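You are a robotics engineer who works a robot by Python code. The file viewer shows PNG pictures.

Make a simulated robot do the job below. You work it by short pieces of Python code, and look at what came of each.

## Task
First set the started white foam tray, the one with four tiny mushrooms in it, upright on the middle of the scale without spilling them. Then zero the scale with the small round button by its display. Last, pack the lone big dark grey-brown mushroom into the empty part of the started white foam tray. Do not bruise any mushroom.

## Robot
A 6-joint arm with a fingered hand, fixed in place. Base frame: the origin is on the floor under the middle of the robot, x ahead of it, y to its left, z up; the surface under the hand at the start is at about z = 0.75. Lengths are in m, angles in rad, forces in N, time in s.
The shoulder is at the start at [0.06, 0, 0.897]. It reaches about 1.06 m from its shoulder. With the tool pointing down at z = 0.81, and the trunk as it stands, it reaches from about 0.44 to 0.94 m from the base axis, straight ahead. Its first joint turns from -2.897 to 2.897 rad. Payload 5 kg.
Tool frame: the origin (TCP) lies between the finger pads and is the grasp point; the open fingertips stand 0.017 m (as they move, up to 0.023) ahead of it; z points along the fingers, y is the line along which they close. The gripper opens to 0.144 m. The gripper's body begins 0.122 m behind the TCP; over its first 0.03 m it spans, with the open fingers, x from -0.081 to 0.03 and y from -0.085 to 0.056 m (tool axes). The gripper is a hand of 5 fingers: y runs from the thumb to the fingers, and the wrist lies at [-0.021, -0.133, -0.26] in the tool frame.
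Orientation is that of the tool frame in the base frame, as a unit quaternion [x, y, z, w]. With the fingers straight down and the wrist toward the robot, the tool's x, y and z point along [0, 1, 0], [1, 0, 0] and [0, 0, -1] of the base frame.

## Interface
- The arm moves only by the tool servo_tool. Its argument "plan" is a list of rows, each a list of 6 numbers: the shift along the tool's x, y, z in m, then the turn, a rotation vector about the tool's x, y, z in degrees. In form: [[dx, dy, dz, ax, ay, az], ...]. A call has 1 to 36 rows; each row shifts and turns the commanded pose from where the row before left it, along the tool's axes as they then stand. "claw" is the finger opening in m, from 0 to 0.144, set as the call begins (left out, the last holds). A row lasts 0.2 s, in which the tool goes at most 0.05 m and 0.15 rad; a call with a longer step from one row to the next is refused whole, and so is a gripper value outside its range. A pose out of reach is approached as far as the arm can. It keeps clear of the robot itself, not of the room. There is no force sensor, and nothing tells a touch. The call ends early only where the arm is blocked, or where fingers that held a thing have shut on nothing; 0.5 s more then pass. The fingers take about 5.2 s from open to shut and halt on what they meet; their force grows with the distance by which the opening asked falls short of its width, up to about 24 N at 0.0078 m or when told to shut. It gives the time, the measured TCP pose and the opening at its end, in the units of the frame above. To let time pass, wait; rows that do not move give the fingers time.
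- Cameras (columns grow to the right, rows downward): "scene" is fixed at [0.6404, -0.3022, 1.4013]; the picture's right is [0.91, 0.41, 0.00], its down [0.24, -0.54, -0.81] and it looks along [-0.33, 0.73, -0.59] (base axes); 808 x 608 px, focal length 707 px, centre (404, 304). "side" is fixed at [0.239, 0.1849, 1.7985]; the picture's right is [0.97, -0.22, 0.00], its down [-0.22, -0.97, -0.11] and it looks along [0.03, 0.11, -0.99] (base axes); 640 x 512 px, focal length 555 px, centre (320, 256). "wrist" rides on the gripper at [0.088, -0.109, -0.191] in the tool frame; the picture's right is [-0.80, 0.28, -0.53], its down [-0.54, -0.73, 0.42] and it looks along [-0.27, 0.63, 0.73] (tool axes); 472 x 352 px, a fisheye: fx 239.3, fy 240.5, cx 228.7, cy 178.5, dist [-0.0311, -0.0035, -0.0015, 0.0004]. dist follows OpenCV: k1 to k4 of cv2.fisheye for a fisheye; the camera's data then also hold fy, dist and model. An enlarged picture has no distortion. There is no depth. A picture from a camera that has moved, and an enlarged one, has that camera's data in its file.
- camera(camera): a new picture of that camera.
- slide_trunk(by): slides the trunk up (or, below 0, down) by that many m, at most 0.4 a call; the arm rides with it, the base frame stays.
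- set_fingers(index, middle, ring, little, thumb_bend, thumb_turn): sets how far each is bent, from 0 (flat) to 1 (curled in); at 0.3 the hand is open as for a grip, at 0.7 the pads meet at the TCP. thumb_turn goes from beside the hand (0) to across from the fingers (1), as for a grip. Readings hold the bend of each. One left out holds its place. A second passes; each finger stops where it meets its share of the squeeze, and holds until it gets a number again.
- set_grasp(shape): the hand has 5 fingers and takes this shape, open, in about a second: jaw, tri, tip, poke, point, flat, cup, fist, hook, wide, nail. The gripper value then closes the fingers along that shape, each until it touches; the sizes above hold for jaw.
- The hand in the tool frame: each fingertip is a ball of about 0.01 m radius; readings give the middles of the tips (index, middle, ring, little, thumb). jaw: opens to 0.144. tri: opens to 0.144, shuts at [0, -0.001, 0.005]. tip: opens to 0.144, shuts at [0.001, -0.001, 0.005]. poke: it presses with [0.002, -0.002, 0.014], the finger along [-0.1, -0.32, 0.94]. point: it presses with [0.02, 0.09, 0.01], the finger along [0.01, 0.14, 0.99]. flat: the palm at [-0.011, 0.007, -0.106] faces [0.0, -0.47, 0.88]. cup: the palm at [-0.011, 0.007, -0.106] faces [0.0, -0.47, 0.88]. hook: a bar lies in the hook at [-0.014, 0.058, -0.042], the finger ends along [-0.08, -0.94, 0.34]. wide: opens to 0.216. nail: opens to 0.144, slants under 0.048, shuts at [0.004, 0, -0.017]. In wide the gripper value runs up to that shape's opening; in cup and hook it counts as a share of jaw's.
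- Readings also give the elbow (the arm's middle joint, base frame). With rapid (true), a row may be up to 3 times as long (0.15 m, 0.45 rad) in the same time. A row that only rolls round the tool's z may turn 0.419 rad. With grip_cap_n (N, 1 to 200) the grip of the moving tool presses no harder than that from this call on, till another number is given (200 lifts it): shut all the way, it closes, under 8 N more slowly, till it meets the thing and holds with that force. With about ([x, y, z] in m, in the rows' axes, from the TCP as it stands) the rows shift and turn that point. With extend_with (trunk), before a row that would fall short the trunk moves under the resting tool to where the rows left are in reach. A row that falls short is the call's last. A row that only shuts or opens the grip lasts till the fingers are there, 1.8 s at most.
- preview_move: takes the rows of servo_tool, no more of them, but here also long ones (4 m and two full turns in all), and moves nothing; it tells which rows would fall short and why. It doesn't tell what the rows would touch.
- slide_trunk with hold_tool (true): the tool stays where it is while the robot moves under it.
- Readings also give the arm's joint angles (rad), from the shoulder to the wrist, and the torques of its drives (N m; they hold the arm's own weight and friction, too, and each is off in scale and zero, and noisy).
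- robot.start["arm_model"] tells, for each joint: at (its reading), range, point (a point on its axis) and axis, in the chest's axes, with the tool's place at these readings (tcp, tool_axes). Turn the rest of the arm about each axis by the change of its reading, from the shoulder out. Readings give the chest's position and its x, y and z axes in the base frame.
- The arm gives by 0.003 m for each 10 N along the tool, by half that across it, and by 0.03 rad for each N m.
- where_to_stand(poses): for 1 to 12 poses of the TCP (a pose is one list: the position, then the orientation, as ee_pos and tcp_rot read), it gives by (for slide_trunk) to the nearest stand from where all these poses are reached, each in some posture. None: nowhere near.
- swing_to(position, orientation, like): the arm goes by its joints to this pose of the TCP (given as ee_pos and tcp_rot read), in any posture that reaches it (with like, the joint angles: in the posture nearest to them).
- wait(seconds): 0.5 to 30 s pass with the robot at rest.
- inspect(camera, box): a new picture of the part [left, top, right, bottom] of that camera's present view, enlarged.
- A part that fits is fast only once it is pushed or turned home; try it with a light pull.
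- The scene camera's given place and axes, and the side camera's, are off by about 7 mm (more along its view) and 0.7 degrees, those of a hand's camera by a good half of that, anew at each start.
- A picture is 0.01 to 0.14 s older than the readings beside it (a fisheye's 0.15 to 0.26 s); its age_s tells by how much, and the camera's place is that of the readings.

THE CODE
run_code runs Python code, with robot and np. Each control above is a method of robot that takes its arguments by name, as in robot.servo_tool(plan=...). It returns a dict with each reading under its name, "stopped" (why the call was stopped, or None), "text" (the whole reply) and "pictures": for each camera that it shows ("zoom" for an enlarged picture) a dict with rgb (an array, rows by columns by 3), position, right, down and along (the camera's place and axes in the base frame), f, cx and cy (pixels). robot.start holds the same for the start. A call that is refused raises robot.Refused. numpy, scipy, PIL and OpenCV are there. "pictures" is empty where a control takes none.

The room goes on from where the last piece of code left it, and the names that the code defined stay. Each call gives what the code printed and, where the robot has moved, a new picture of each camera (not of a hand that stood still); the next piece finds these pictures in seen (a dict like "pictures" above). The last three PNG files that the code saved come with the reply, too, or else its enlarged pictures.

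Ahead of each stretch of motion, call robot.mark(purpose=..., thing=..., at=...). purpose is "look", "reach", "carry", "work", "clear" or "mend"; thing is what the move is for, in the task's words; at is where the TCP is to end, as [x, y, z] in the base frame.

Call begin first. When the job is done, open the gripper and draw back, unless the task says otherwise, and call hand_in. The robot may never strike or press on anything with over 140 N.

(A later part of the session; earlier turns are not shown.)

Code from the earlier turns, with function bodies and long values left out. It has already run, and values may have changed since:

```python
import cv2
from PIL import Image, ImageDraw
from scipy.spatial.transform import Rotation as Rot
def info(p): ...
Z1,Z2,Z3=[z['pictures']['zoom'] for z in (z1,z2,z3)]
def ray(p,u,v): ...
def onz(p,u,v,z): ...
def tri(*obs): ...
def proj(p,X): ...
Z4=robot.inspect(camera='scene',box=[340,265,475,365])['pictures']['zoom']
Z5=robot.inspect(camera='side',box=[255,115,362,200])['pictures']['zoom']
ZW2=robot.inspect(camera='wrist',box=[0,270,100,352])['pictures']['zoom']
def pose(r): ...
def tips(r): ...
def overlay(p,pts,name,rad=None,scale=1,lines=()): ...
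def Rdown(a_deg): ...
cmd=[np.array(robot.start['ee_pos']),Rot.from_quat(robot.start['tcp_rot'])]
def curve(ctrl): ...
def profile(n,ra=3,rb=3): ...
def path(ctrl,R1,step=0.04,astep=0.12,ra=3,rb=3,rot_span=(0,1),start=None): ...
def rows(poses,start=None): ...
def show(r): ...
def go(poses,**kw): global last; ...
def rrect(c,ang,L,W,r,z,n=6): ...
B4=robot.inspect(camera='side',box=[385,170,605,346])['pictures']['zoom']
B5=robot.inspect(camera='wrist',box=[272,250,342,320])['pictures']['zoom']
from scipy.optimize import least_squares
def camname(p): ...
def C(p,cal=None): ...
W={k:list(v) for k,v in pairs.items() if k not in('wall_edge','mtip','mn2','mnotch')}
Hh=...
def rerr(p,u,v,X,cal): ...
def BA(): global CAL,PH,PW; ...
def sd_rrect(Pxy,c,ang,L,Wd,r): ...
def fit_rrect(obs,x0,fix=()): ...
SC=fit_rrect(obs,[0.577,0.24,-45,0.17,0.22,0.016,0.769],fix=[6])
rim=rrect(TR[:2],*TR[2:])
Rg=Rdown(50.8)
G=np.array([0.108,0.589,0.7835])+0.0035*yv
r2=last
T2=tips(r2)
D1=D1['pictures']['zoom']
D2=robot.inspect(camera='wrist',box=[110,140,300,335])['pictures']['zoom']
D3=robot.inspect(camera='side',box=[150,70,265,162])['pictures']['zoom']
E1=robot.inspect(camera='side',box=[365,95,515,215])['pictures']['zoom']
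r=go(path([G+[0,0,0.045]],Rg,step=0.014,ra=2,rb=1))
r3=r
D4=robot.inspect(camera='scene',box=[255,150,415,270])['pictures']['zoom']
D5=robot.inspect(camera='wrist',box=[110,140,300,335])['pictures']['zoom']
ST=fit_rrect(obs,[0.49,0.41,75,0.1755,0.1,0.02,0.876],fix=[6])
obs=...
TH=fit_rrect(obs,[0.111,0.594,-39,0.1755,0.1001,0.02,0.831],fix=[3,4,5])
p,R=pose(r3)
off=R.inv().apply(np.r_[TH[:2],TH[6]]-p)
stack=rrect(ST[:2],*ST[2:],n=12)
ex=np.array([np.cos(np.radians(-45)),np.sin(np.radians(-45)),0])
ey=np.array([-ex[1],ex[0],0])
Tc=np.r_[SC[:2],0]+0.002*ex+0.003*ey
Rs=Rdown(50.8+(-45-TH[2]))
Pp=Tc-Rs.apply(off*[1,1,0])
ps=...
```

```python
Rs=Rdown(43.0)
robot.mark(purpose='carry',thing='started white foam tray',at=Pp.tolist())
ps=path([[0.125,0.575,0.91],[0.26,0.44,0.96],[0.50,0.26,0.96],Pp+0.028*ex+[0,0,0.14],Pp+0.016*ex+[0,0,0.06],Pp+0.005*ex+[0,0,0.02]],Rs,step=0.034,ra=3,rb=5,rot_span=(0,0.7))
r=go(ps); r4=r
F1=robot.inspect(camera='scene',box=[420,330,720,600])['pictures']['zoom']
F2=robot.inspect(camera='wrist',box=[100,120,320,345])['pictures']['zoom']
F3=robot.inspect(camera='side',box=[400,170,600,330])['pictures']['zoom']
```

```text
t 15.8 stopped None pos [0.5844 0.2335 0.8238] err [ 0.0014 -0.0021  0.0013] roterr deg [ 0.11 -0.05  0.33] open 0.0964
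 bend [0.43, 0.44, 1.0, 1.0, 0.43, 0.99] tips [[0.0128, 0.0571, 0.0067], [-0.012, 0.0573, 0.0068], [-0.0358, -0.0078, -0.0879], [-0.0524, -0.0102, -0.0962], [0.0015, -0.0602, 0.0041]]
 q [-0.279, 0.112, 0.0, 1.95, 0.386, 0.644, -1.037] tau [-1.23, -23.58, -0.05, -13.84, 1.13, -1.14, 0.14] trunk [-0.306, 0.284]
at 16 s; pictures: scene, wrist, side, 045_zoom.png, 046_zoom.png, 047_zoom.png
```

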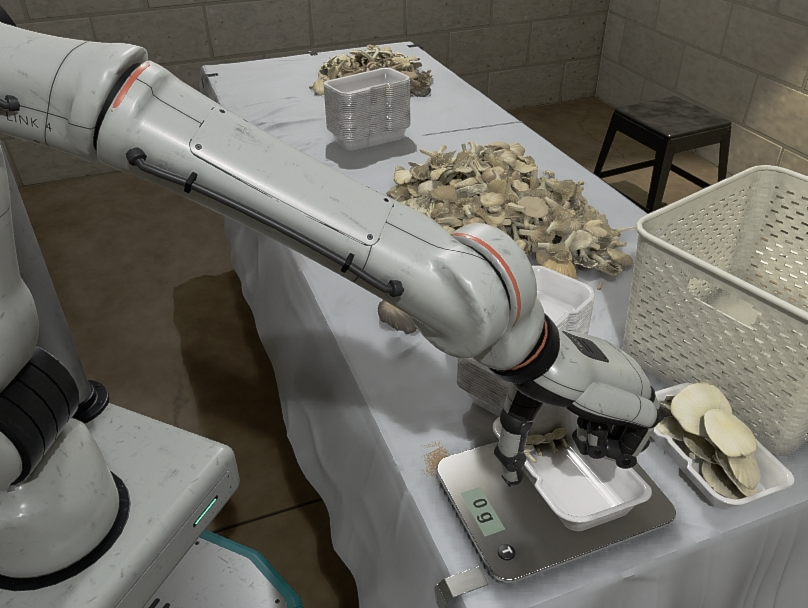

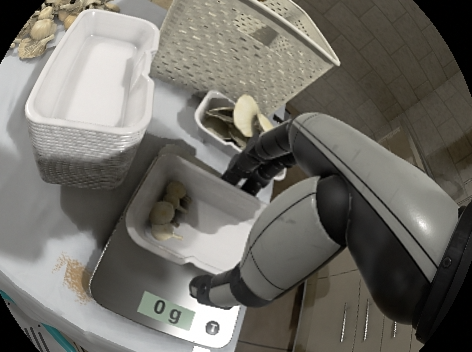

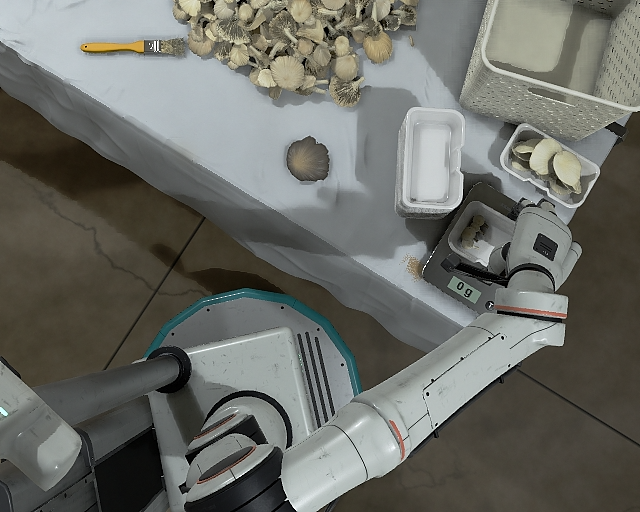

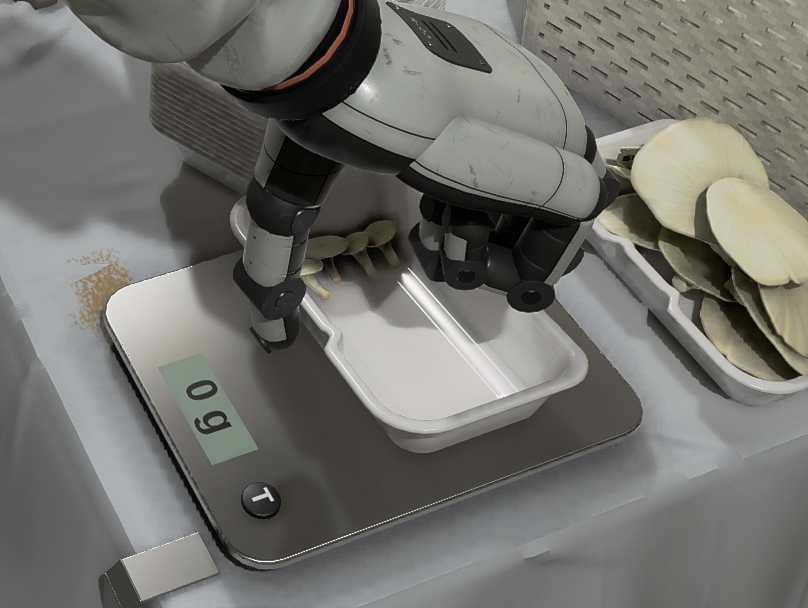

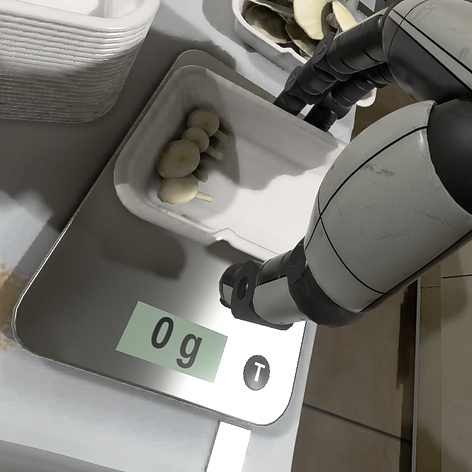

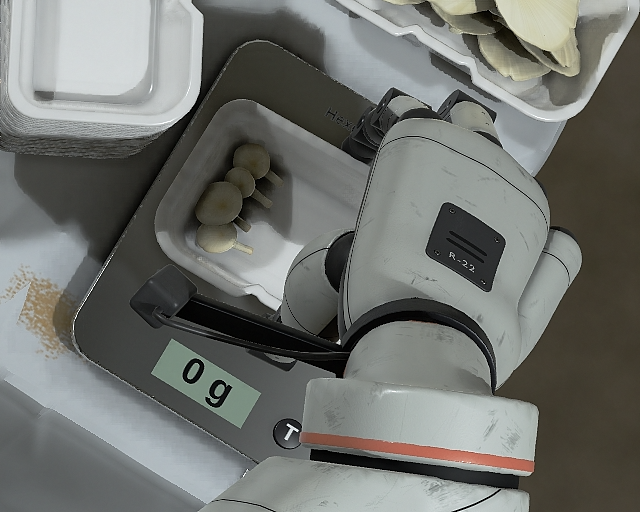

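```python
W['disp1'].append((F2,116,349));W['disp2'].append((F2,138,301));W['disp3'].append((F2,228,336));W['disp4'].append((F2,214,383));W['button'].append((F2,257,371))
Hh['Rw'].append((F3,436,249,r4));Hh['2w'].append((F3,480,280,r4));Hh['Rf'].append((F3,452,211,r4));Hh['2f'].append((F3,496,241,r4))
Hh['Rw'].append((D3,137,157,r2));Hh['2w'].append((D3,214,193,r2));Hh['Rf'].append((D3,193,102,r2));Hh['2f'].append((D3,269,138,r2))
BA()
obs=[(F3,*a) for a in [(270,108),(355,160),(215,114),(160,203),(172,259),(250,295),(243,99),(154,228)]]
obs+=[(F1,*a) for a in [(545,313),(580,350),(589,367),(230,218)]]
obs+=[(F2,*a) for a in [(215,72),(300,117),(165,80),(120,157),(135,213),(205,244),(114,180),(190,65)]]
TH=fit_rrect(obs,[0.582,0.234,-45,0.1755,0.1001,0.02,0.823],fix=[3,4,5])
obs=[(B4,a/2,b/2) for a,b in [(590,84),(940,291),(960,377),(680,847),(590,865),(250,657),(232,560),(505,103),(545,72),(970,338),(636,876),(220,605)]]
SC=fit_rrect(obs,[0.577,0.24,-45,0.17,0.22,0.016,PW['disp1'][2]],fix=[6])
print(tri((C(F1),326,296),(C(F2),211,199),(C(F3),250,250)))
print(tri((C(F1),395,264),(C(F2),226,141),(C(F3),279,182)))
print(tri((C(F1),329,354),(C(F3),330,340)))
```

```text
button [0.5542 0.1368 0.7694] [0.1 0.2 0.3]
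disp1 [0.4857 0.1884 0.7672] [0.1 0.1 0.3]
disp2 [0.5024 0.205  0.7671] [0.2 0.3 0.3]
disp3 [0.5447 0.1627 0.7672] [0.1 0.  0.2]
disp4 [0.5282 0.1455 0.7673] [0.3 0.2 0.1]
clip1 [0.5307 0.1213 0.7495] [0.2 0.2]
clip2 [0.5457 0.1057 0.75  ] [0. 0.]
clip3 [0.5191 0.0795 0.7503] [0.3 0.3 0.2]
clip4 [0.5042 0.0945 0.7501] [0.  0.3 0.6]
stem1 [0.0732 0.5977 0.757 ] [0.3 0.2 0.4]
stem2 [0.0742 0.6093 0.7592] [0.3 0.1 0.7]
stem3 [0.087  0.6222 0.7567] [0.1 0.  0.3]
stem4 [0.0948 0.6301 0.7567] [0.2 0.1 0.8]
mcen [0.2646 0.4776 0.7681] [0.4 0.4 0.9]
dent1 [0.0953 0.5348 0.7828] [0.1 0.1]
dent2 [0.0562 0.5667 0.7838] [0.4 0.4 0.6]
H [0.627  0.3126 0.7673] [0.4 1.  0.8]
r [0.6531 0.2865 0.767 ] [0.3 0.8 0.1]
hole [-0.0834  0.8022  0.7617] [0.1 0.2 0.3]
logo [0.0402 0.7757 0.7618] [0.1 0.1 0. ]
piece [0.5439 0.6758 0.7505] [0.1 0.3 0.8]
Rw [-0.0052 -0.0259 -0.1776] [0.1 0.9 0.7 0.8 1.3 0.7]
2w [-0.0294 -0.026  -0.1773] [0.4 1.1 0.8 0.8 1.2 0.9]
Rf [-0.0054 -0.0006 -0.1617] [0.2 0.2 0.5 0.  0.1 0.9]
2f [-0.0296 -0.0009 -0.1616] [0.2 0.6 0.7 0.3 0.3 0.5 1. ]
known 0.0014444099681151365
known 0.00364937409867687
known 0.0046393375697280775
known 0.0006782197996205612
known 0.0008025425415576229
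[[ 0.0007  0.0035  0.007   0.0065  0.001   0.0124]
 [-0.0003 -0.0007  0.0027 -0.0018  0.0039  0.0019]
 [-0.0009  0.001   0.0051 -0.0013  0.0042  0.0036]]
fit [  0.5856   0.2381 -41.1927   0.1755   0.1001   0.02     0.8207] rms 0.0013383604903114727
fit [  0.5752   0.2363 -45.0082   0.1686   0.2194   0.0197   0.7672] rms 0.0006301649801301026
(array([0.5525, 0.2428, 0.7921]), [0.0, 0.0007, 0.0007])
(array([0.5786, 0.2771, 0.7915]), [0.0003, 0.0009, 0.0006])
(array([0.5696, 0.1824, 0.8252]), [0.0025, 0.0025])
at 16 s; pictures: none, as the robot has not moved
```

```python
Pp=cmd[0]+[-0.0055,-0.0015,-0.018];Rs=Rdown(41)
robot.mark(purpose='carry',thing='started white foam tray',at=Pp.tolist())
r=go(path([Pp+[0,0,0.008],Pp],Rs,step=0.007,ra=1,rb=3))
F4=robot.inspect(camera='scene',box=[420,330,720,600])['pictures']['zoom']
F5=robot.inspect(camera='wrist',box=[100,120,320,345])['pictures']['zoom']
```

```text
t 17.7 stopped None pos [0.5774 0.2334 0.8061] err [-0.0001 -0.0007  0.0016] roterr deg [-0.06  0.15 -0.03] open 0.0957
 bend [0.43, 0.44, 1.0, 1.0, 0.43, 0.99] tips [[0.0128, 0.0571, 0.0067], [-0.0128, 0.0585, 0.005], [-0.0358, -0.0078, -0.0879], [-0.0524, -0.0102, -0.0962], [0.0015, -0.0602, 0.0041]]
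 q [-0.293, 0.108, 0.0, 2.002, 0.401, 0.571, -0.984] tau [-0.52, -23.11, -0.47, -14.01, 0.97, -1.25, 0.1] trunk [-0.306, 0.284]
at 18 s; pictures: scene, wrist, side, 050_zoom.png, 051_zoom.png
```

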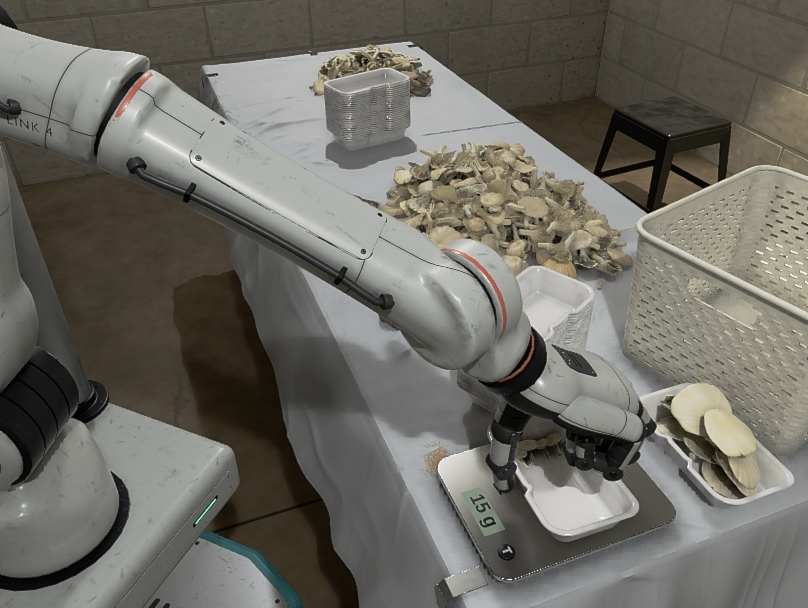

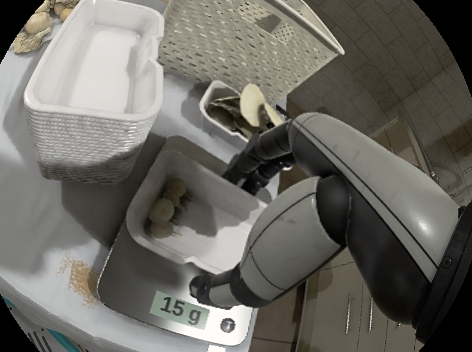

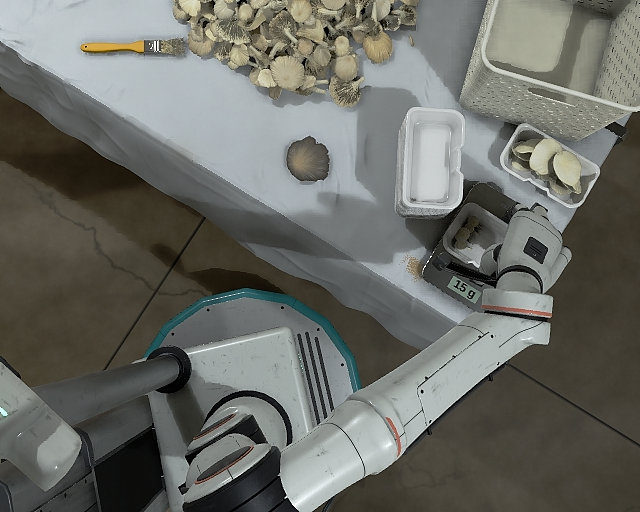

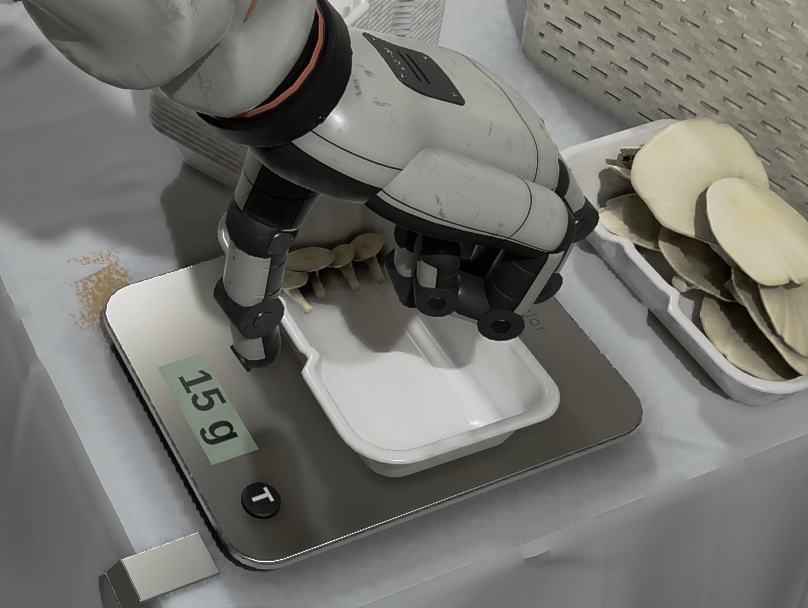

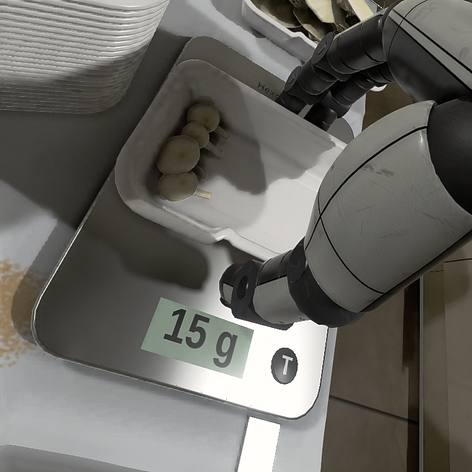

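```python
Bt=PW['button'].copy();print(Bt)
for yaw,tilt in [(30,0),(30,8),(20,8),(35,8)]:
    Rb=Rdown(yaw)*Rot.from_rotvec([np.radians(tilt),0,0])
    Pb=Bt-Rb.apply([0.02,0.09,0.01])
    print(yaw,tilt,Pb,Rb.apply([0.01,0.14,0.99]))
    ps=path([cmd[0]+[0,0,0.075],Pb+[0.02,0.03,0.1],Pb+[0,0,0.06]],Rb,step=0.035,ra=2,rb=3,rot_span=(0.25,1))
    print(robot.preview_move(plan=rows(ps+[(Pb,Rb)]))['text'])
# arm model for own checks
AM=robot.start['arm_model']
def fk(q):
    p=np.array(AM['tcp']);R=Rot.from_matrix(np.array(AM['tool_axes']).T)
    for i in range(6,-1,-1):
        Q=Rot.from_rotvec(np.array(AM['axis'][i])*(q[i]-AM['at'][i]));c=np.array(AM['point'][i])
        p=c+Q.apply(p-c);R=Q*R
    return p+np.array(last['chest position']),R
def ik(p,R,q0):
    def f(q):
        a,B=fk(q);return np.r_[a-p,0.3*(B*R.inv()).as_rotvec(),1e-4*(q-q0)]
    return least_squares(f,np.array(q0)).x
print(fk(last['joint angles'])[0],last['ee_pos'])
for yaw,tilt in [(30,0),(30,8),(20,8),(20,15)]:
    Rb=Rdown(yaw)*Rot.from_rotvec([np.radians(tilt),0,0])
    print(yaw,tilt,ik(Bt-Rb.apply([0.02,0.09,0.01]),Rb,last['joint angles']))
```

```text
[0.5542 0.1368 0.7694]
30 0 [0.4863 0.0744 0.7794] [ 0.1162  0.0787 -0.99  ]
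every row is in reach
fingertips at the last pose, as now bent (base frame): [[0.53, 0.114, 0.775], [0.543, 0.093, 0.776], [0.497, 0.039, 0.868], [0.504, 0.024, 0.876], [0.434, 0.045, 0.776]]
30 8 [0.4882 0.0756 0.7918] [-0.0043  0.0091 -0.9998]
every row is in reach
fingertips at the last pose, as now bent (base frame): [[0.531, 0.114, 0.779], [0.544, 0.093, 0.78], [0.51, 0.046, 0.881], [0.517, 0.031, 0.889], [0.436, 0.046, 0.797]]
20 8 [0.4786 0.088  0.7918] [-0.0026  0.0097 -0.9998]
every row is in reach
fingertips at the last pose, as now bent (base frame): [[0.528, 0.119, 0.779], [0.536, 0.095, 0.78], [0.495, 0.055, 0.881], [0.5, 0.039, 0.889], [0.422, 0.068, 0.797]]
35 8 [0.4938 0.0701 0.7918] [-0.005   0.0087 -0.9998]
every row is in reach
fingertips at the last pose, as now bent (base frame): [[0.533, 0.113, 0.779], [0.547, 0.092, 0.78], [0.518, 0.042, 0.881], [0.527, 0.029, 0.889], [0.444, 0.036, 0.797]]
[0.5761 0.233  0.8076] [0.5774, 0.2334, 0.8061]
30 0 [ 0.0325 -0.1975 -0.      2.4039  0.6072  0.56   -1.2941]
30 8 [-0.0266 -0.1428  0.      2.2738  0.2406  0.6961 -0.9763]
20 8 [-0.1049 -0.1959  0.      2.3239  0.0727  0.6175 -0.5731]
20 15 [-0.1294 -0.1172 -0.      2.1949 -0.0836  0.8061 -0.5123]
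at 18 s; pictures: scene, wrist, side
```

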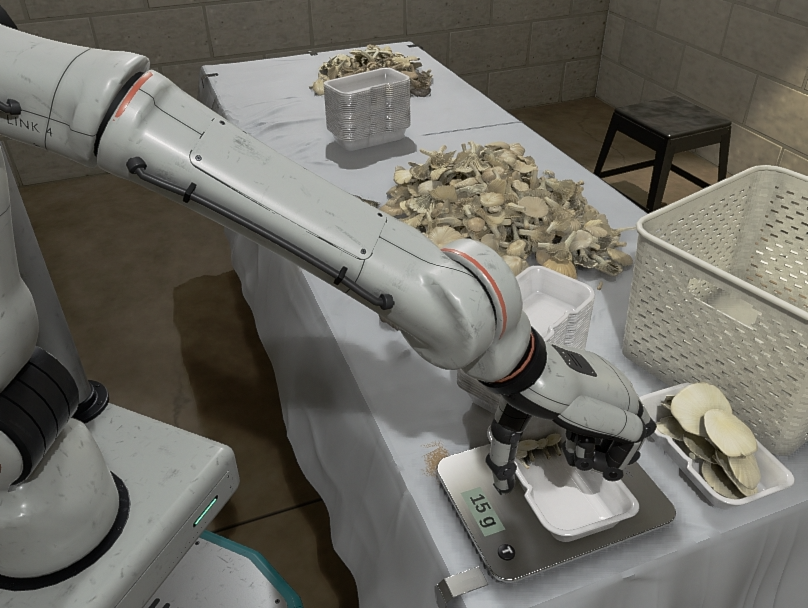

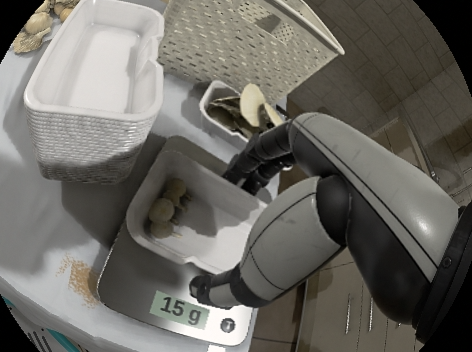

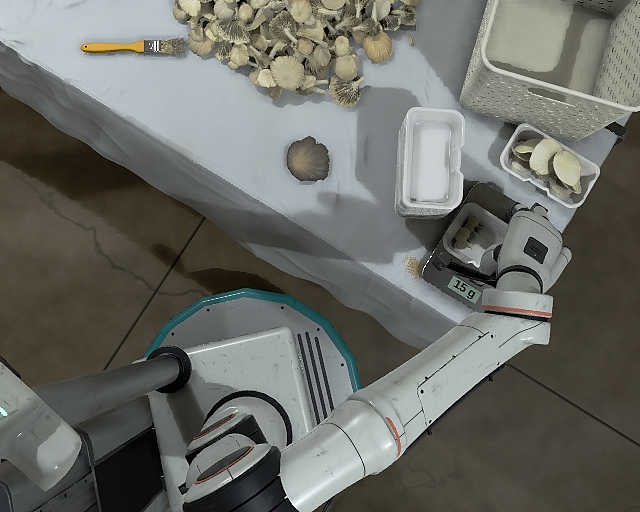

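```python
Rb=Rdown(32)*Rot.from_rotvec([np.radians(8),0,0]);Pb=Bt-Rb.apply([0.02,0.09,0.01])
robot.mark(purpose='clear',thing='started white foam tray',at=(cmd[0]+[0,0,0.045]).tolist())
r=go([tuple(cmd)],claw=0.128)
assert r['opening']>0.118
r=go(path([cmd[0]+[0,0,0.045]],cmd[1],step=0.02,ra=2,rb=0))
robot.mark(purpose='reach',thing='small round button of the scale',at=Pb.tolist())
r=go(path([cmd[0]+[-0.01,-0.02,0.035],Pb+[0.015,0.025,0.095],Pb+[0,0,0.06]],Rb,step=0.035,ra=1,rb=3))
r=robot.set_grasp(shape='point');show(r);last=r;r5=r
F6=robot.inspect(camera='scene',box=[400,360,720,600])['pictures']['zoom']
F7=robot.inspect(camera='side',box=[400,170,600,330])['pictures']['zoom']
```

```text
t 19.4 stopped None pos [0.5775 0.2335 0.806 ] err [-0.     -0.0006  0.0015] roterr deg [-0.06  0.15 -0.03] open 0.1258
 bend [0.35, 0.35, 0.96, 0.96, 0.35, 0.98] tips [[0.0127, 0.0729, 0.005], [-0.0128, 0.0741, 0.0049], [-0.036, -0.0091, -0.0801], [-0.0508, -0.0114, -0.0871], [0.0003, -0.0749, 0.0043]]
 q [-0.293, 0.108, 0.0, 2.0, 0.401, 0.571, -0.984] tau [-0.21, -22.79, -0.24, -14.8, 0.94, -1.19, 0.11] trunk [-0.306, 0.284]
t 20.7 stopped None pos [0.5787 0.2331 0.8519] err [ 0.0012 -0.001   0.0024] roterr deg [-0.1   0.05 -0.03] open 0.1259
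 bend [0.35, 0.35, 0.95, 0.96, 0.35, 0.98] tips [[0.0127, 0.0729, 0.005], [-0.0128, 0.0741, 0.0049], [-0.0347, -0.0099, -0.079], [-0.0508, -0.0114, -0.0871], [0.0003, -0.0749, 0.0043]]
 q [-0.291, 0.058, 0.0, 1.943, 0.283, 0.684, -0.913] tau [0.06, -22.31, -0.25, -15.7, 0.82, -1.32, 0.02] trunk [-0.306, 0.284]
t 22.6 stopped None pos [0.491  0.0732 0.8529] err [ 0.0006 -0.0001  0.0011] roterr deg [ 0.26 -0.25  0.09] open 0.1259
 bend [0.35, 0.35, 0.95, 0.96, 0.35, 0.98] tips [[0.0127, 0.0729, 0.005], [-0.0128, 0.0741, 0.0049], [-0.0347, -0.0099, -0.079], [-0.0508, -0.0114, -0.0871], [0.0003, -0.0749, 0.0043]]
 q [-0.003, -0.206, 0.0, 2.173, 0.15, 0.895, -1.014] tau [-1.23, -14.78, 0.17, -15.22, 0.99, -0.99, 0.12] trunk [-0.306, 0.284]
t 24.2 stopped None pos [0.491  0.0728 0.8531] err [ 0.0006 -0.0005  0.0013] roterr deg [ 0.16 -0.2  -0.01] open 0.0
 bend [0.27, 0.96, 0.98, 0.97, 1.0, 0.63] tips [[0.02, 0.0918, -0.0007], [-0.0145, -0.0108, -0.0739], [-0.0359, -0.0144, -0.0858], [-0.0523, -0.0158, -0.0888], [0.0261, 0.0475, -0.0381]]
 q [-0.009, -0.208, 0.0, 2.171, 0.138, 0.895, -1.002] tau [-0.73, -14.34, 0.05, -14.34, 1.08, -0.93, 0.13] trunk [-0.306, 0.284]
at 24 s; pictures: scene, wrist, side, 062_zoom.png, 063_zoom.png
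```

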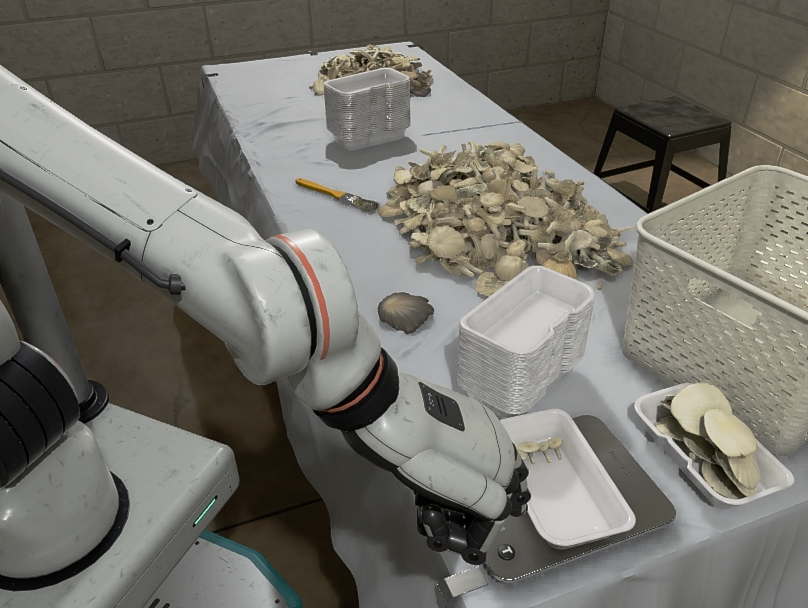

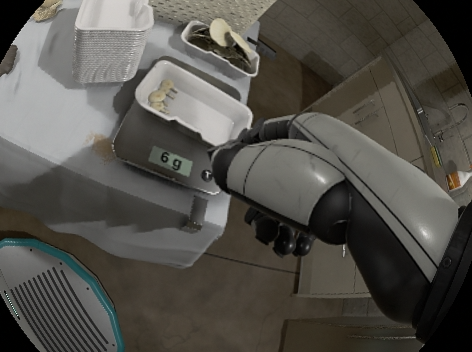

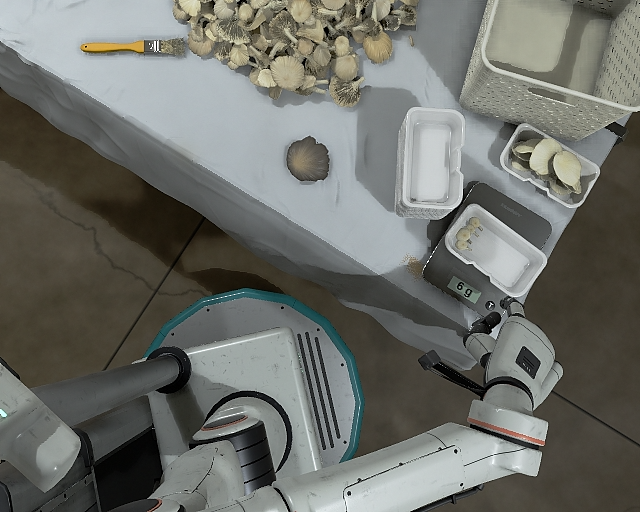

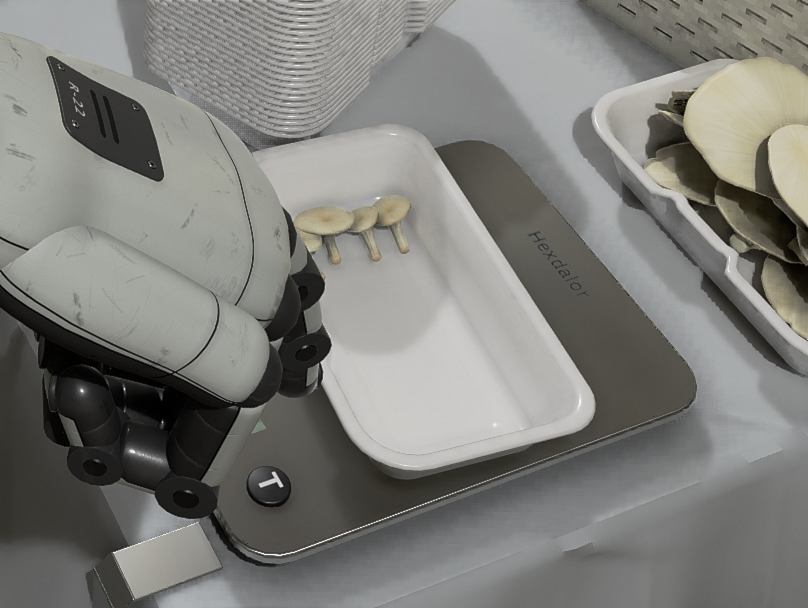

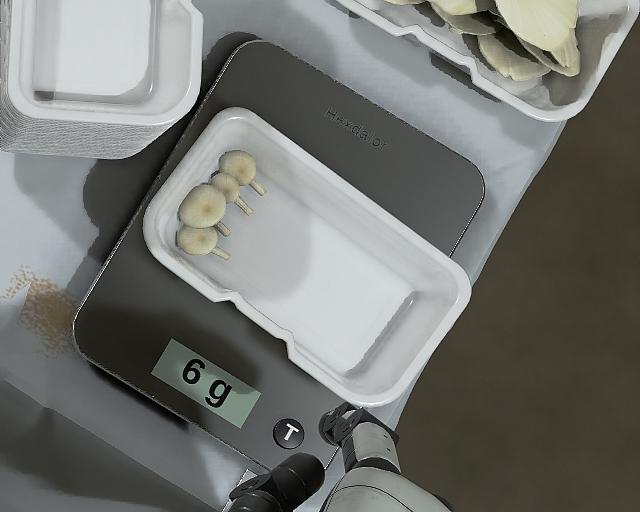

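```python
Hh['Rw'].append((F6,60,66,r5));Hh['2w'].append((F6,70,124,r5));Hh['Rf'].append((F6,137,107,r5));Hh['2f'].append((F6,151,165,r5))
BA()
obs=[(F7,*a) for a in [(258,117),(455,261),(464,309),(406,391),(352,403),(300,365),(156,258),(149,205),(212,119),(235,107),(471,286),(378,406),(143,230)]]
obs+=[(F6,*a) for a in [(432,147),(588,387),(370,127),(270,148),(595,405),(400,125)]]
TS=fit_rrect(obs,[0.578,0.234,-48,0.1755,0.1001,0.02,0.803])
obs=[(B4,a/2,b/2) for a,b in [(590,84),(940,291),(960,377),(680,847),(590,865),(250,657),(232,560),(505,103),(545,72),(970,338),(636,876),(220,605)]]
SC=fit_rrect(obs,[0.577,0.24,-45,0.17,0.22,0.016,PW['disp1'][2]],fix=[6])
T5=tips(r5);print(T5,PW['button'])
F8=robot.inspect(camera='wrist',box=[170,100,290,220])['pictures']['zoom']
F9=robot.inspect(camera='side',box=[450,255,557,340])['pictures']['zoom']
L=[np.array([T5[0],T5[0]*[1,1,0]+[0,0,PW['button'][2]]])]
overlay(C(F6),T5[[0]],'a.png',0.009,1,L);overlay(C(F9),T5[[0,4]],'b.png',0.009,1,L);overlay(C(F8),T5[[0]],'c.png',0.009,2,L)
```

```text
button [0.5541 0.1372 0.7699] [0.1 0.2 0.3]
disp1 [0.4857 0.1887 0.7677] [0.2 0.2 0.4]
disp2 [0.5023 0.2053 0.7676] [0.2 0.3 0.4]
disp3 [0.5446 0.1631 0.7677] [0.1 0.  0.3]
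disp4 [0.5282 0.1459 0.7677] [0.4 0.3 0.1]
clip1 [0.5306 0.1218 0.7501] [0.2 0.2]
clip2 [0.5456 0.1063 0.7506] [0.1 0.1]
clip3 [0.519  0.0801 0.7509] [0.2 0.3 0.2]
clip4 [0.5041 0.095  0.7507] [0.  0.3 0.7]
stem1 [0.0733 0.5977 0.7567] [0.3 0.2 0.4]
stem2 [0.0742 0.6092 0.7589] [0.3 0.  0.7]
stem3 [0.087  0.6222 0.7564] [0.1 0.1 0.4]
stem4 [0.0948 0.6301 0.7564] [0.2 0.1 0.9]
mcen [0.2646 0.4778 0.768 ] [0.3 0.4 0.8]
dent1 [0.0955 0.5347 0.7827] [0.1 0.1]
dent2 [0.0563 0.5667 0.7835] [0.3 0.2 0.6]
H [0.6267 0.3128 0.7677] [0.3 0.9 0.8]
r [0.6527 0.2868 0.7675] [0.3 0.8 0. ]
hole [-0.0834  0.802   0.7613] [0.1 0.2 0.3]
logo [0.0401 0.7757 0.7614] [0.  0.1 0.1]
piece [0.5436 0.6758 0.7503] [0.2 0.3 0.5]
Rw [-0.0051 -0.0263 -0.1771] [0.2 1.  0.8 0.6 1.7 0.6 1.2]
2w [-0.0292 -0.0264 -0.1767] [0.6 1.2 0.9 0.9 1.3 1.  2.1]
Rf [-0.0053 -0.0007 -0.161 ] [0.2 0.2 0.5 0.4 0.2 0.9 0.7]
2f [-0.0295 -0.001  -0.1609] [0.2 0.7 0.7 0.5 0.6 0.2 1.  1. ]
known 0.0015855744430724136
known 0.0035692950502753842
known 0.0044007779287267386
known 0.0006156342698274208
known 0.0009020471993084173
[[ 0.0019  0.0029  0.0087  0.0059 -0.0001  0.0126]
 [-0.0007  0.      0.0035 -0.001   0.0044  0.0012]
 [-0.0011  0.001   0.0056 -0.0016  0.004   0.0028]]
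fit [  0.5786   0.232  -50.3721   0.176    0.1009   0.0202   0.801 ] rms 0.0007571933776033606
fit [  0.5751   0.2366 -44.9836   0.1684   0.2192   0.0197   0.7677] rms 0.0006351282452791934
[[0.5576 0.138  0.8414]
 [0.4981 0.0601 0.9278]
 [0.5078 0.0409 0.94  ]
 [0.5156 0.0265 0.9432]
 [0.5215 0.1226 0.8845]] [0.5541 0.1372 0.7699]
at 24 s; pictures: a.png, b.png, c.png
```

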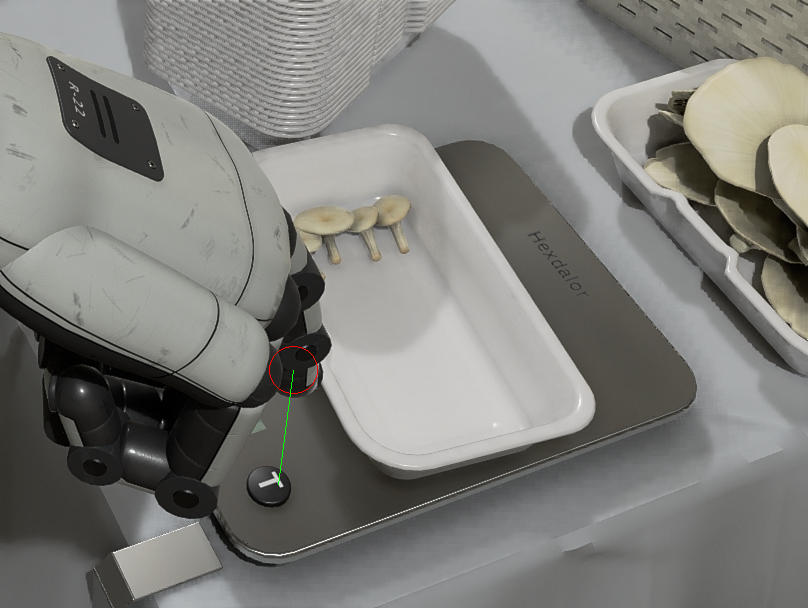

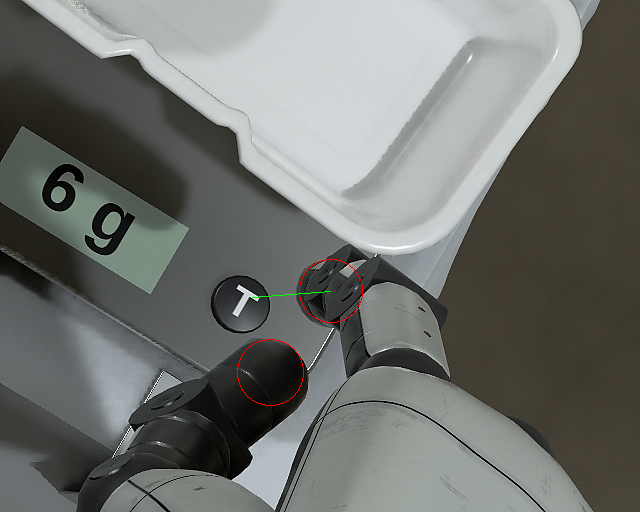

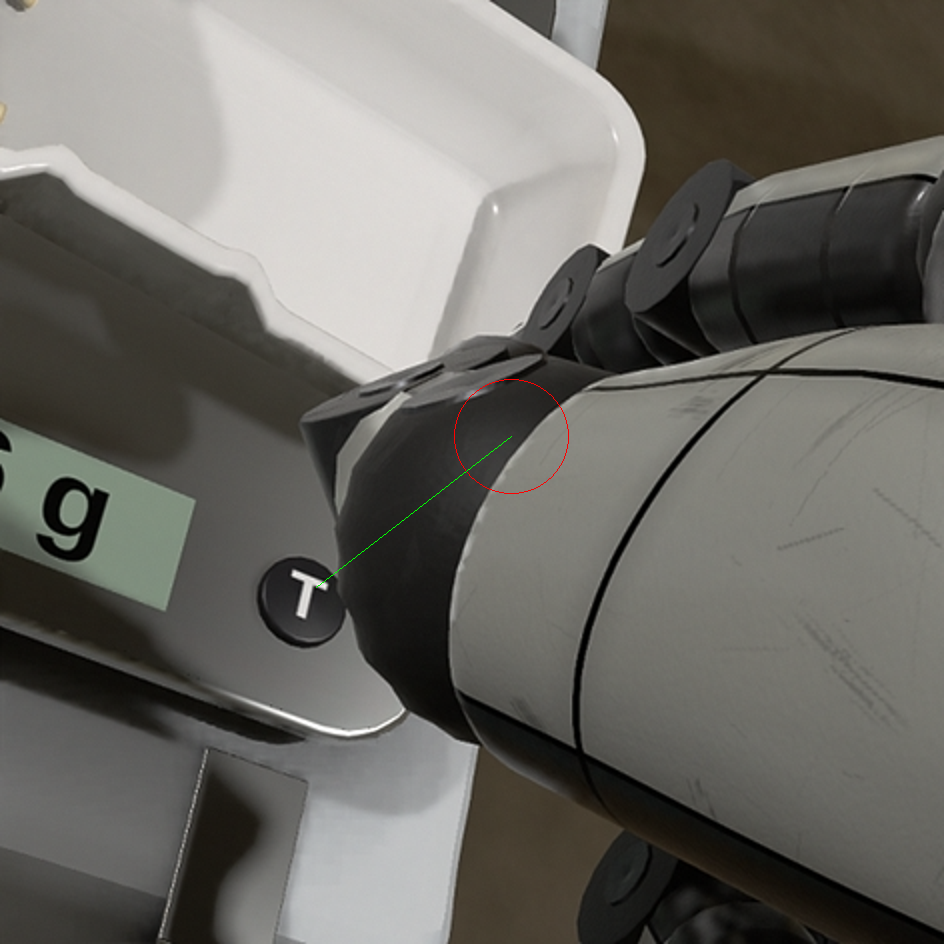

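```python
Pq=cmd[0]+[-0.0035,-0.001,-0.0655]
robot.mark(purpose='work',thing='small round button of the scale',at=Pq.tolist())
ps=path([Pq+[0,0,0.03],Pq+[0,0,0.006]],Rb,step=0.018,ra=1,rb=2)+[(Pq+[0,0,h],Rb) for h in (0.0035,0.0015,0)]
r=go(ps);print(tips(r)[0])
F10=robot.inspect(camera='side',box=[430,250,550,346])['pictures']['zoom']
F11=robot.inspect(camera='wrist',box=[120,80,290,220])['pictures']['zoom']
F12=robot.inspect(camera='scene',box=[430,490,580,603])['pictures']['zoom']
```

```text
t 26.2 stopped None pos [0.4874 0.0719 0.7887] err [ 0.0005 -0.0004  0.0024] roterr deg [ 0.15 -0.45  0.1 ] open 0.1364
 bend [0.28, 1.0, 1.0, 1.0, 0.98, 0.87] tips [[0.0195, 0.0891, -0.0009], [-0.0142, -0.0101, -0.081], [-0.0351, -0.0129, -0.0886], [-0.0524, -0.0141, -0.0951], [0.0243, 0.0428, -0.0396]]
 q [-0.002, -0.143, 0.0, 2.281, 0.293, 0.707, -1.08] tau [-0.17, -14.87, -0.36, -12.32, 0.87, -0.72, 0.05] trunk [-0.306, 0.284]
[0.552  0.1354 0.7779]
at 26 s; pictures: scene, wrist, side, 068_zoom.png, 069_zoom.png, 070_zoom.png
```

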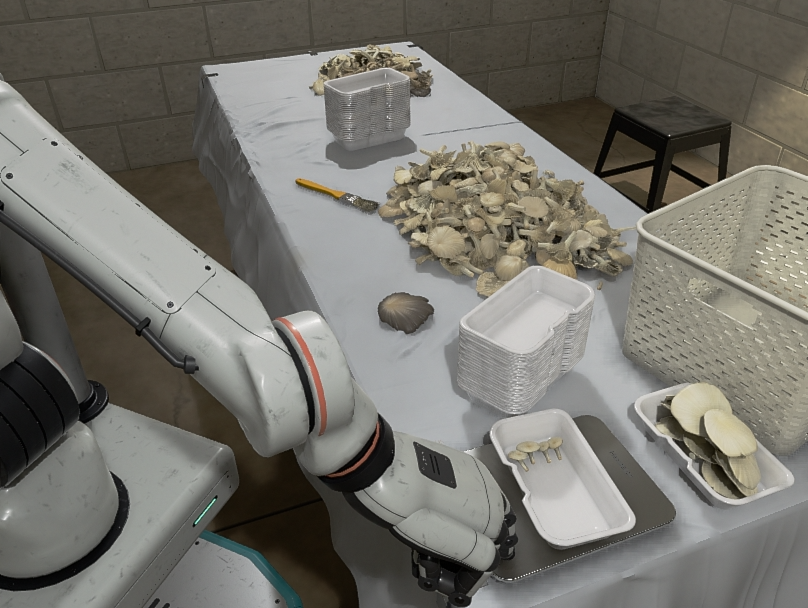

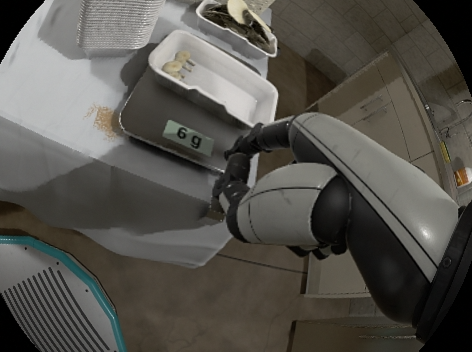

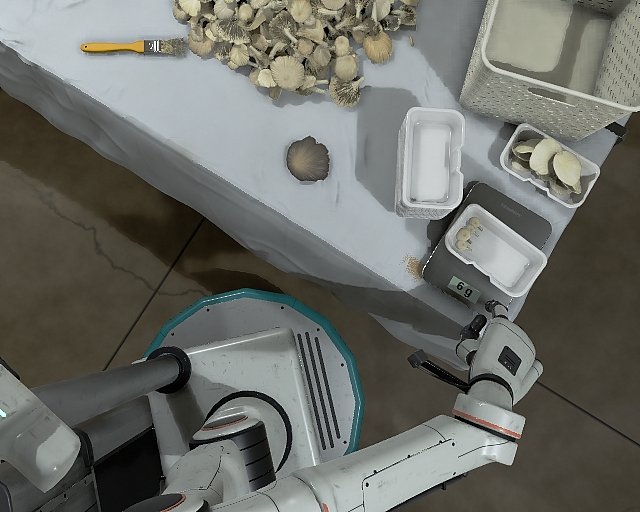

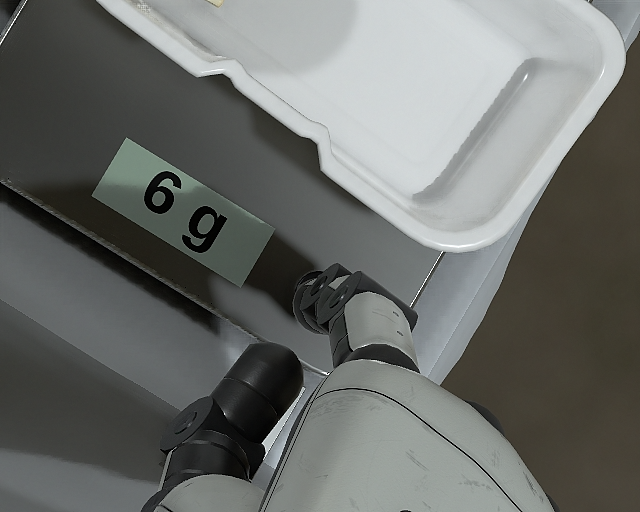

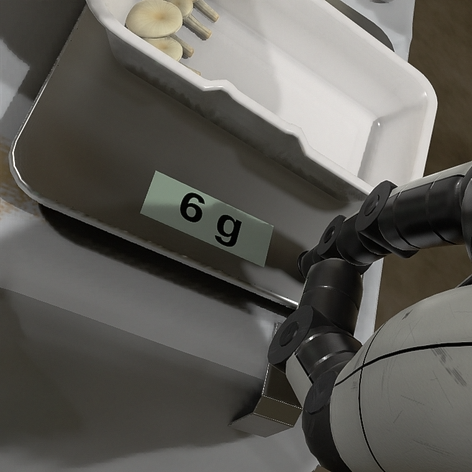

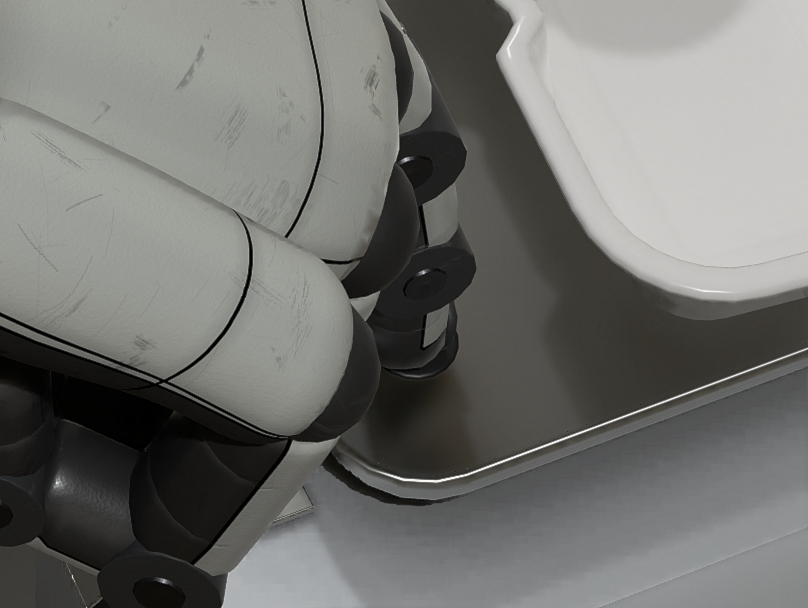

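```python
r6=last
def crop(p,X,half,size=500):
    q=C(p);u,v=proj(q,X)[0];s=half*q['f']/((X-q['position'])@q['along'])
    M=np.array([[2*s/size,0,u-s-0.5],[0,2*s/size,v-s-0.5]])
    return cv2.warpAffine(p['rgb'],M,(size,size),flags=cv2.INTER_CUBIC|cv2.WARP_INVERSE_MAP)
def gam(a,g=0.55): return (255*(a/255.)**g).astype(np.uint8)
F13=robot.inspect(camera='wrist',box=[205,125,265,185])['pictures']['zoom']
B=PW['button']
Image.fromarray(gam(np.vstack([np.hstack([crop(Z3,B,0.018),crop(F12,B,0.018)]),np.hstack([crop(F8,B,0.018),crop(F13,B,0.018)])]))).save('a.png')
```

```text
at 26 s; pictures: a.png
```

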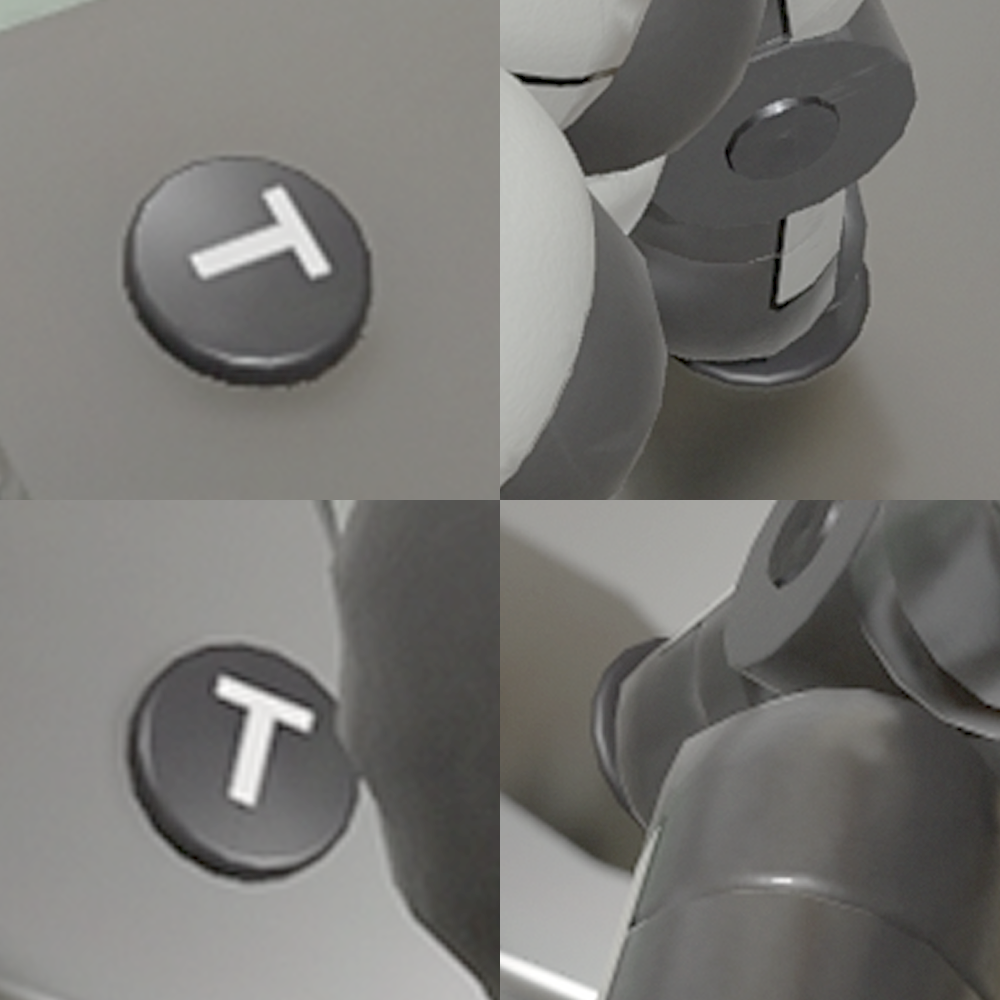

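```python
robot.mark(purpose='clear',thing='small round button of the scale',at=(Pq+[0,0,0.07]).tolist())
r=go(path([Pq+[0,0,0.03],Pq+[-0.008,0,0.07]],Rb,step=0.022,ra=2,rb=1))
F10=robot.inspect(camera='side',box=[400,170,600,330])['pictures']['zoom']
```

```text
t 28.2 stopped None pos [0.4792 0.0735 0.8588] err [0.0003 0.0012 0.0025] roterr deg [-0.09 -0.18  0.1 ] open 0.0
 bend [0.28, 1.0, 1.0, 1.0, 0.98, 0.87] tips [[0.0196, 0.0879, -0.0001], [-0.0142, -0.0101, -0.081], [-0.0351, -0.0129, -0.0886], [-0.0524, -0.0141, -0.0951], [0.0243, 0.0428, -0.0396]]
 q [-0.009, -0.244, 0.0, 2.194, 0.127, 0.915, -1.002] tau [-1.08, -13.3, -0.02, -15.04, 0.97, -1.06, 0.13] trunk [-0.306, 0.284]
at 28 s; pictures: scene, wrist, side, 074_zoom.png
```

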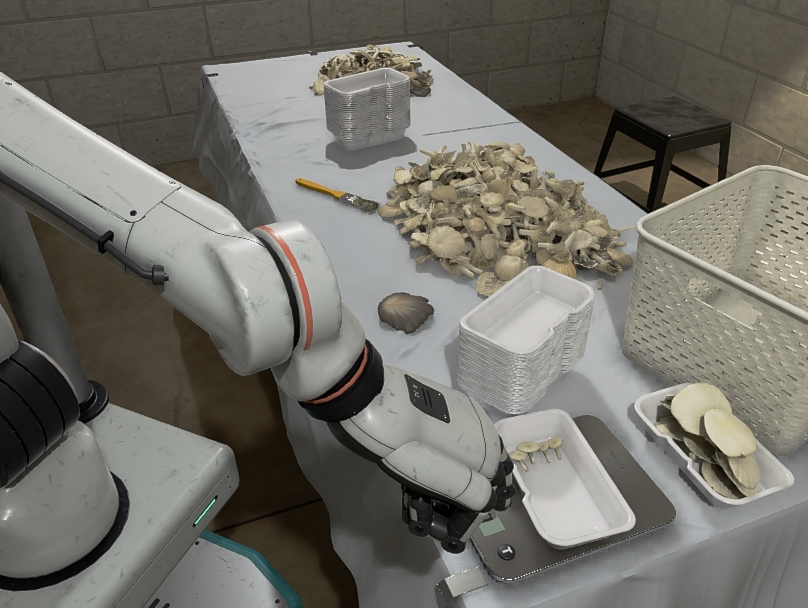

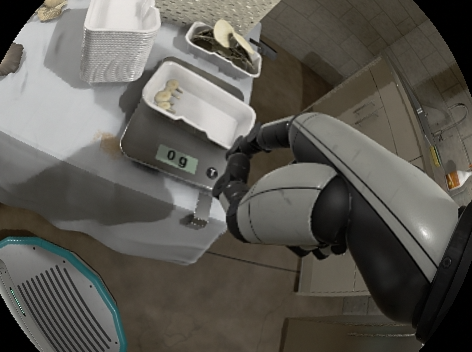

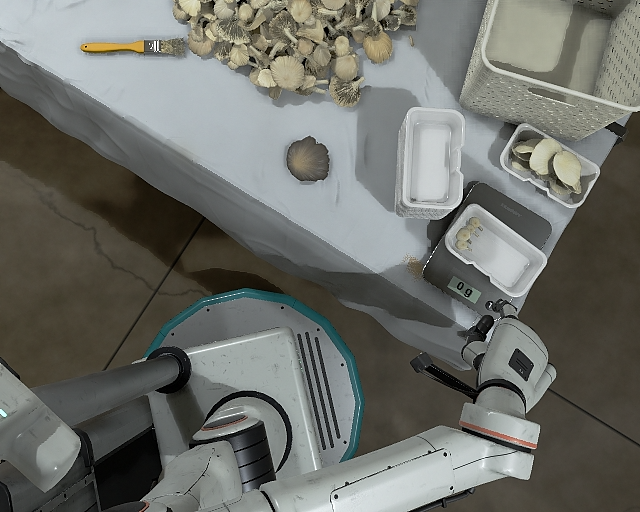

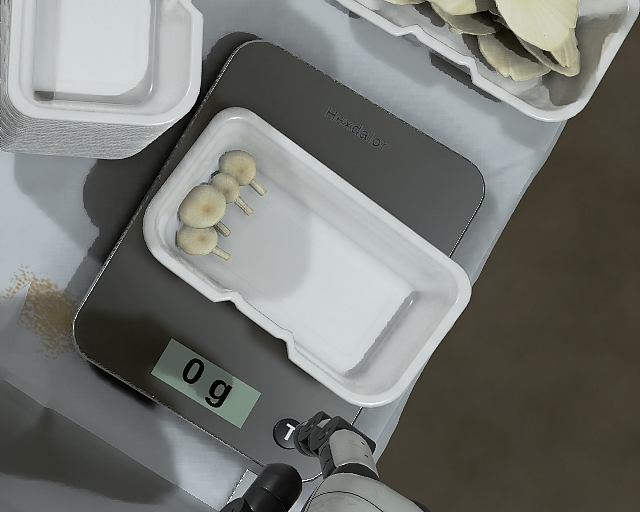

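```python
M1=robot.inspect(camera='wrist',box=[0,30,50,85])['pictures']['zoom']
def ortho(p,c,z,half=0.065,size=520,grid=True):
    q=C(p);g=(np.arange(size)+0.5)/size*2*half-half
    X,Y=np.meshgrid(c[0]+g,c[1]-g)
    uv=proj(q,np.stack([X.ravel(),Y.ravel(),np.full(X.size,z)],1)).reshape(size,size,2).astype(np.float32)-0.5
    im=cv2.remap(p['rgb'],uv[...,0],uv[...,1],cv2.INTER_CUBIC)
    if grid:
        for k in np.arange(-0.1,0.101,0.02):
            for l in np.arange(-0.1,0.101,0.02):
                cv2.circle(im,(int((k+half)/2/half*size),int((l+half)/2/half*size)),1,(255,0,0),-1)
    return im
mc=np.array([0.29,0.48])
Image.fromarray(gam(np.vstack([np.hstack([ortho(Z5,mc,0.76),ortho(Z4,mc,0.76)]),np.hstack([ortho(ZW2,mc,0.76),ortho(B5,mc,0.76)])]),0.8)).save('a.png')
Image.fromarray(M1['rgb']).resize((944,944),Image.BICUBIC).save('b.png')
Image.fromarray(np.hstack([ortho(F10,TS,0.771,0.1,600),ortho(F6,TS,0.771,0.1,600)])).save('c.png')
```

```text
at 28 s; pictures: a.png, b.png, c.png
```

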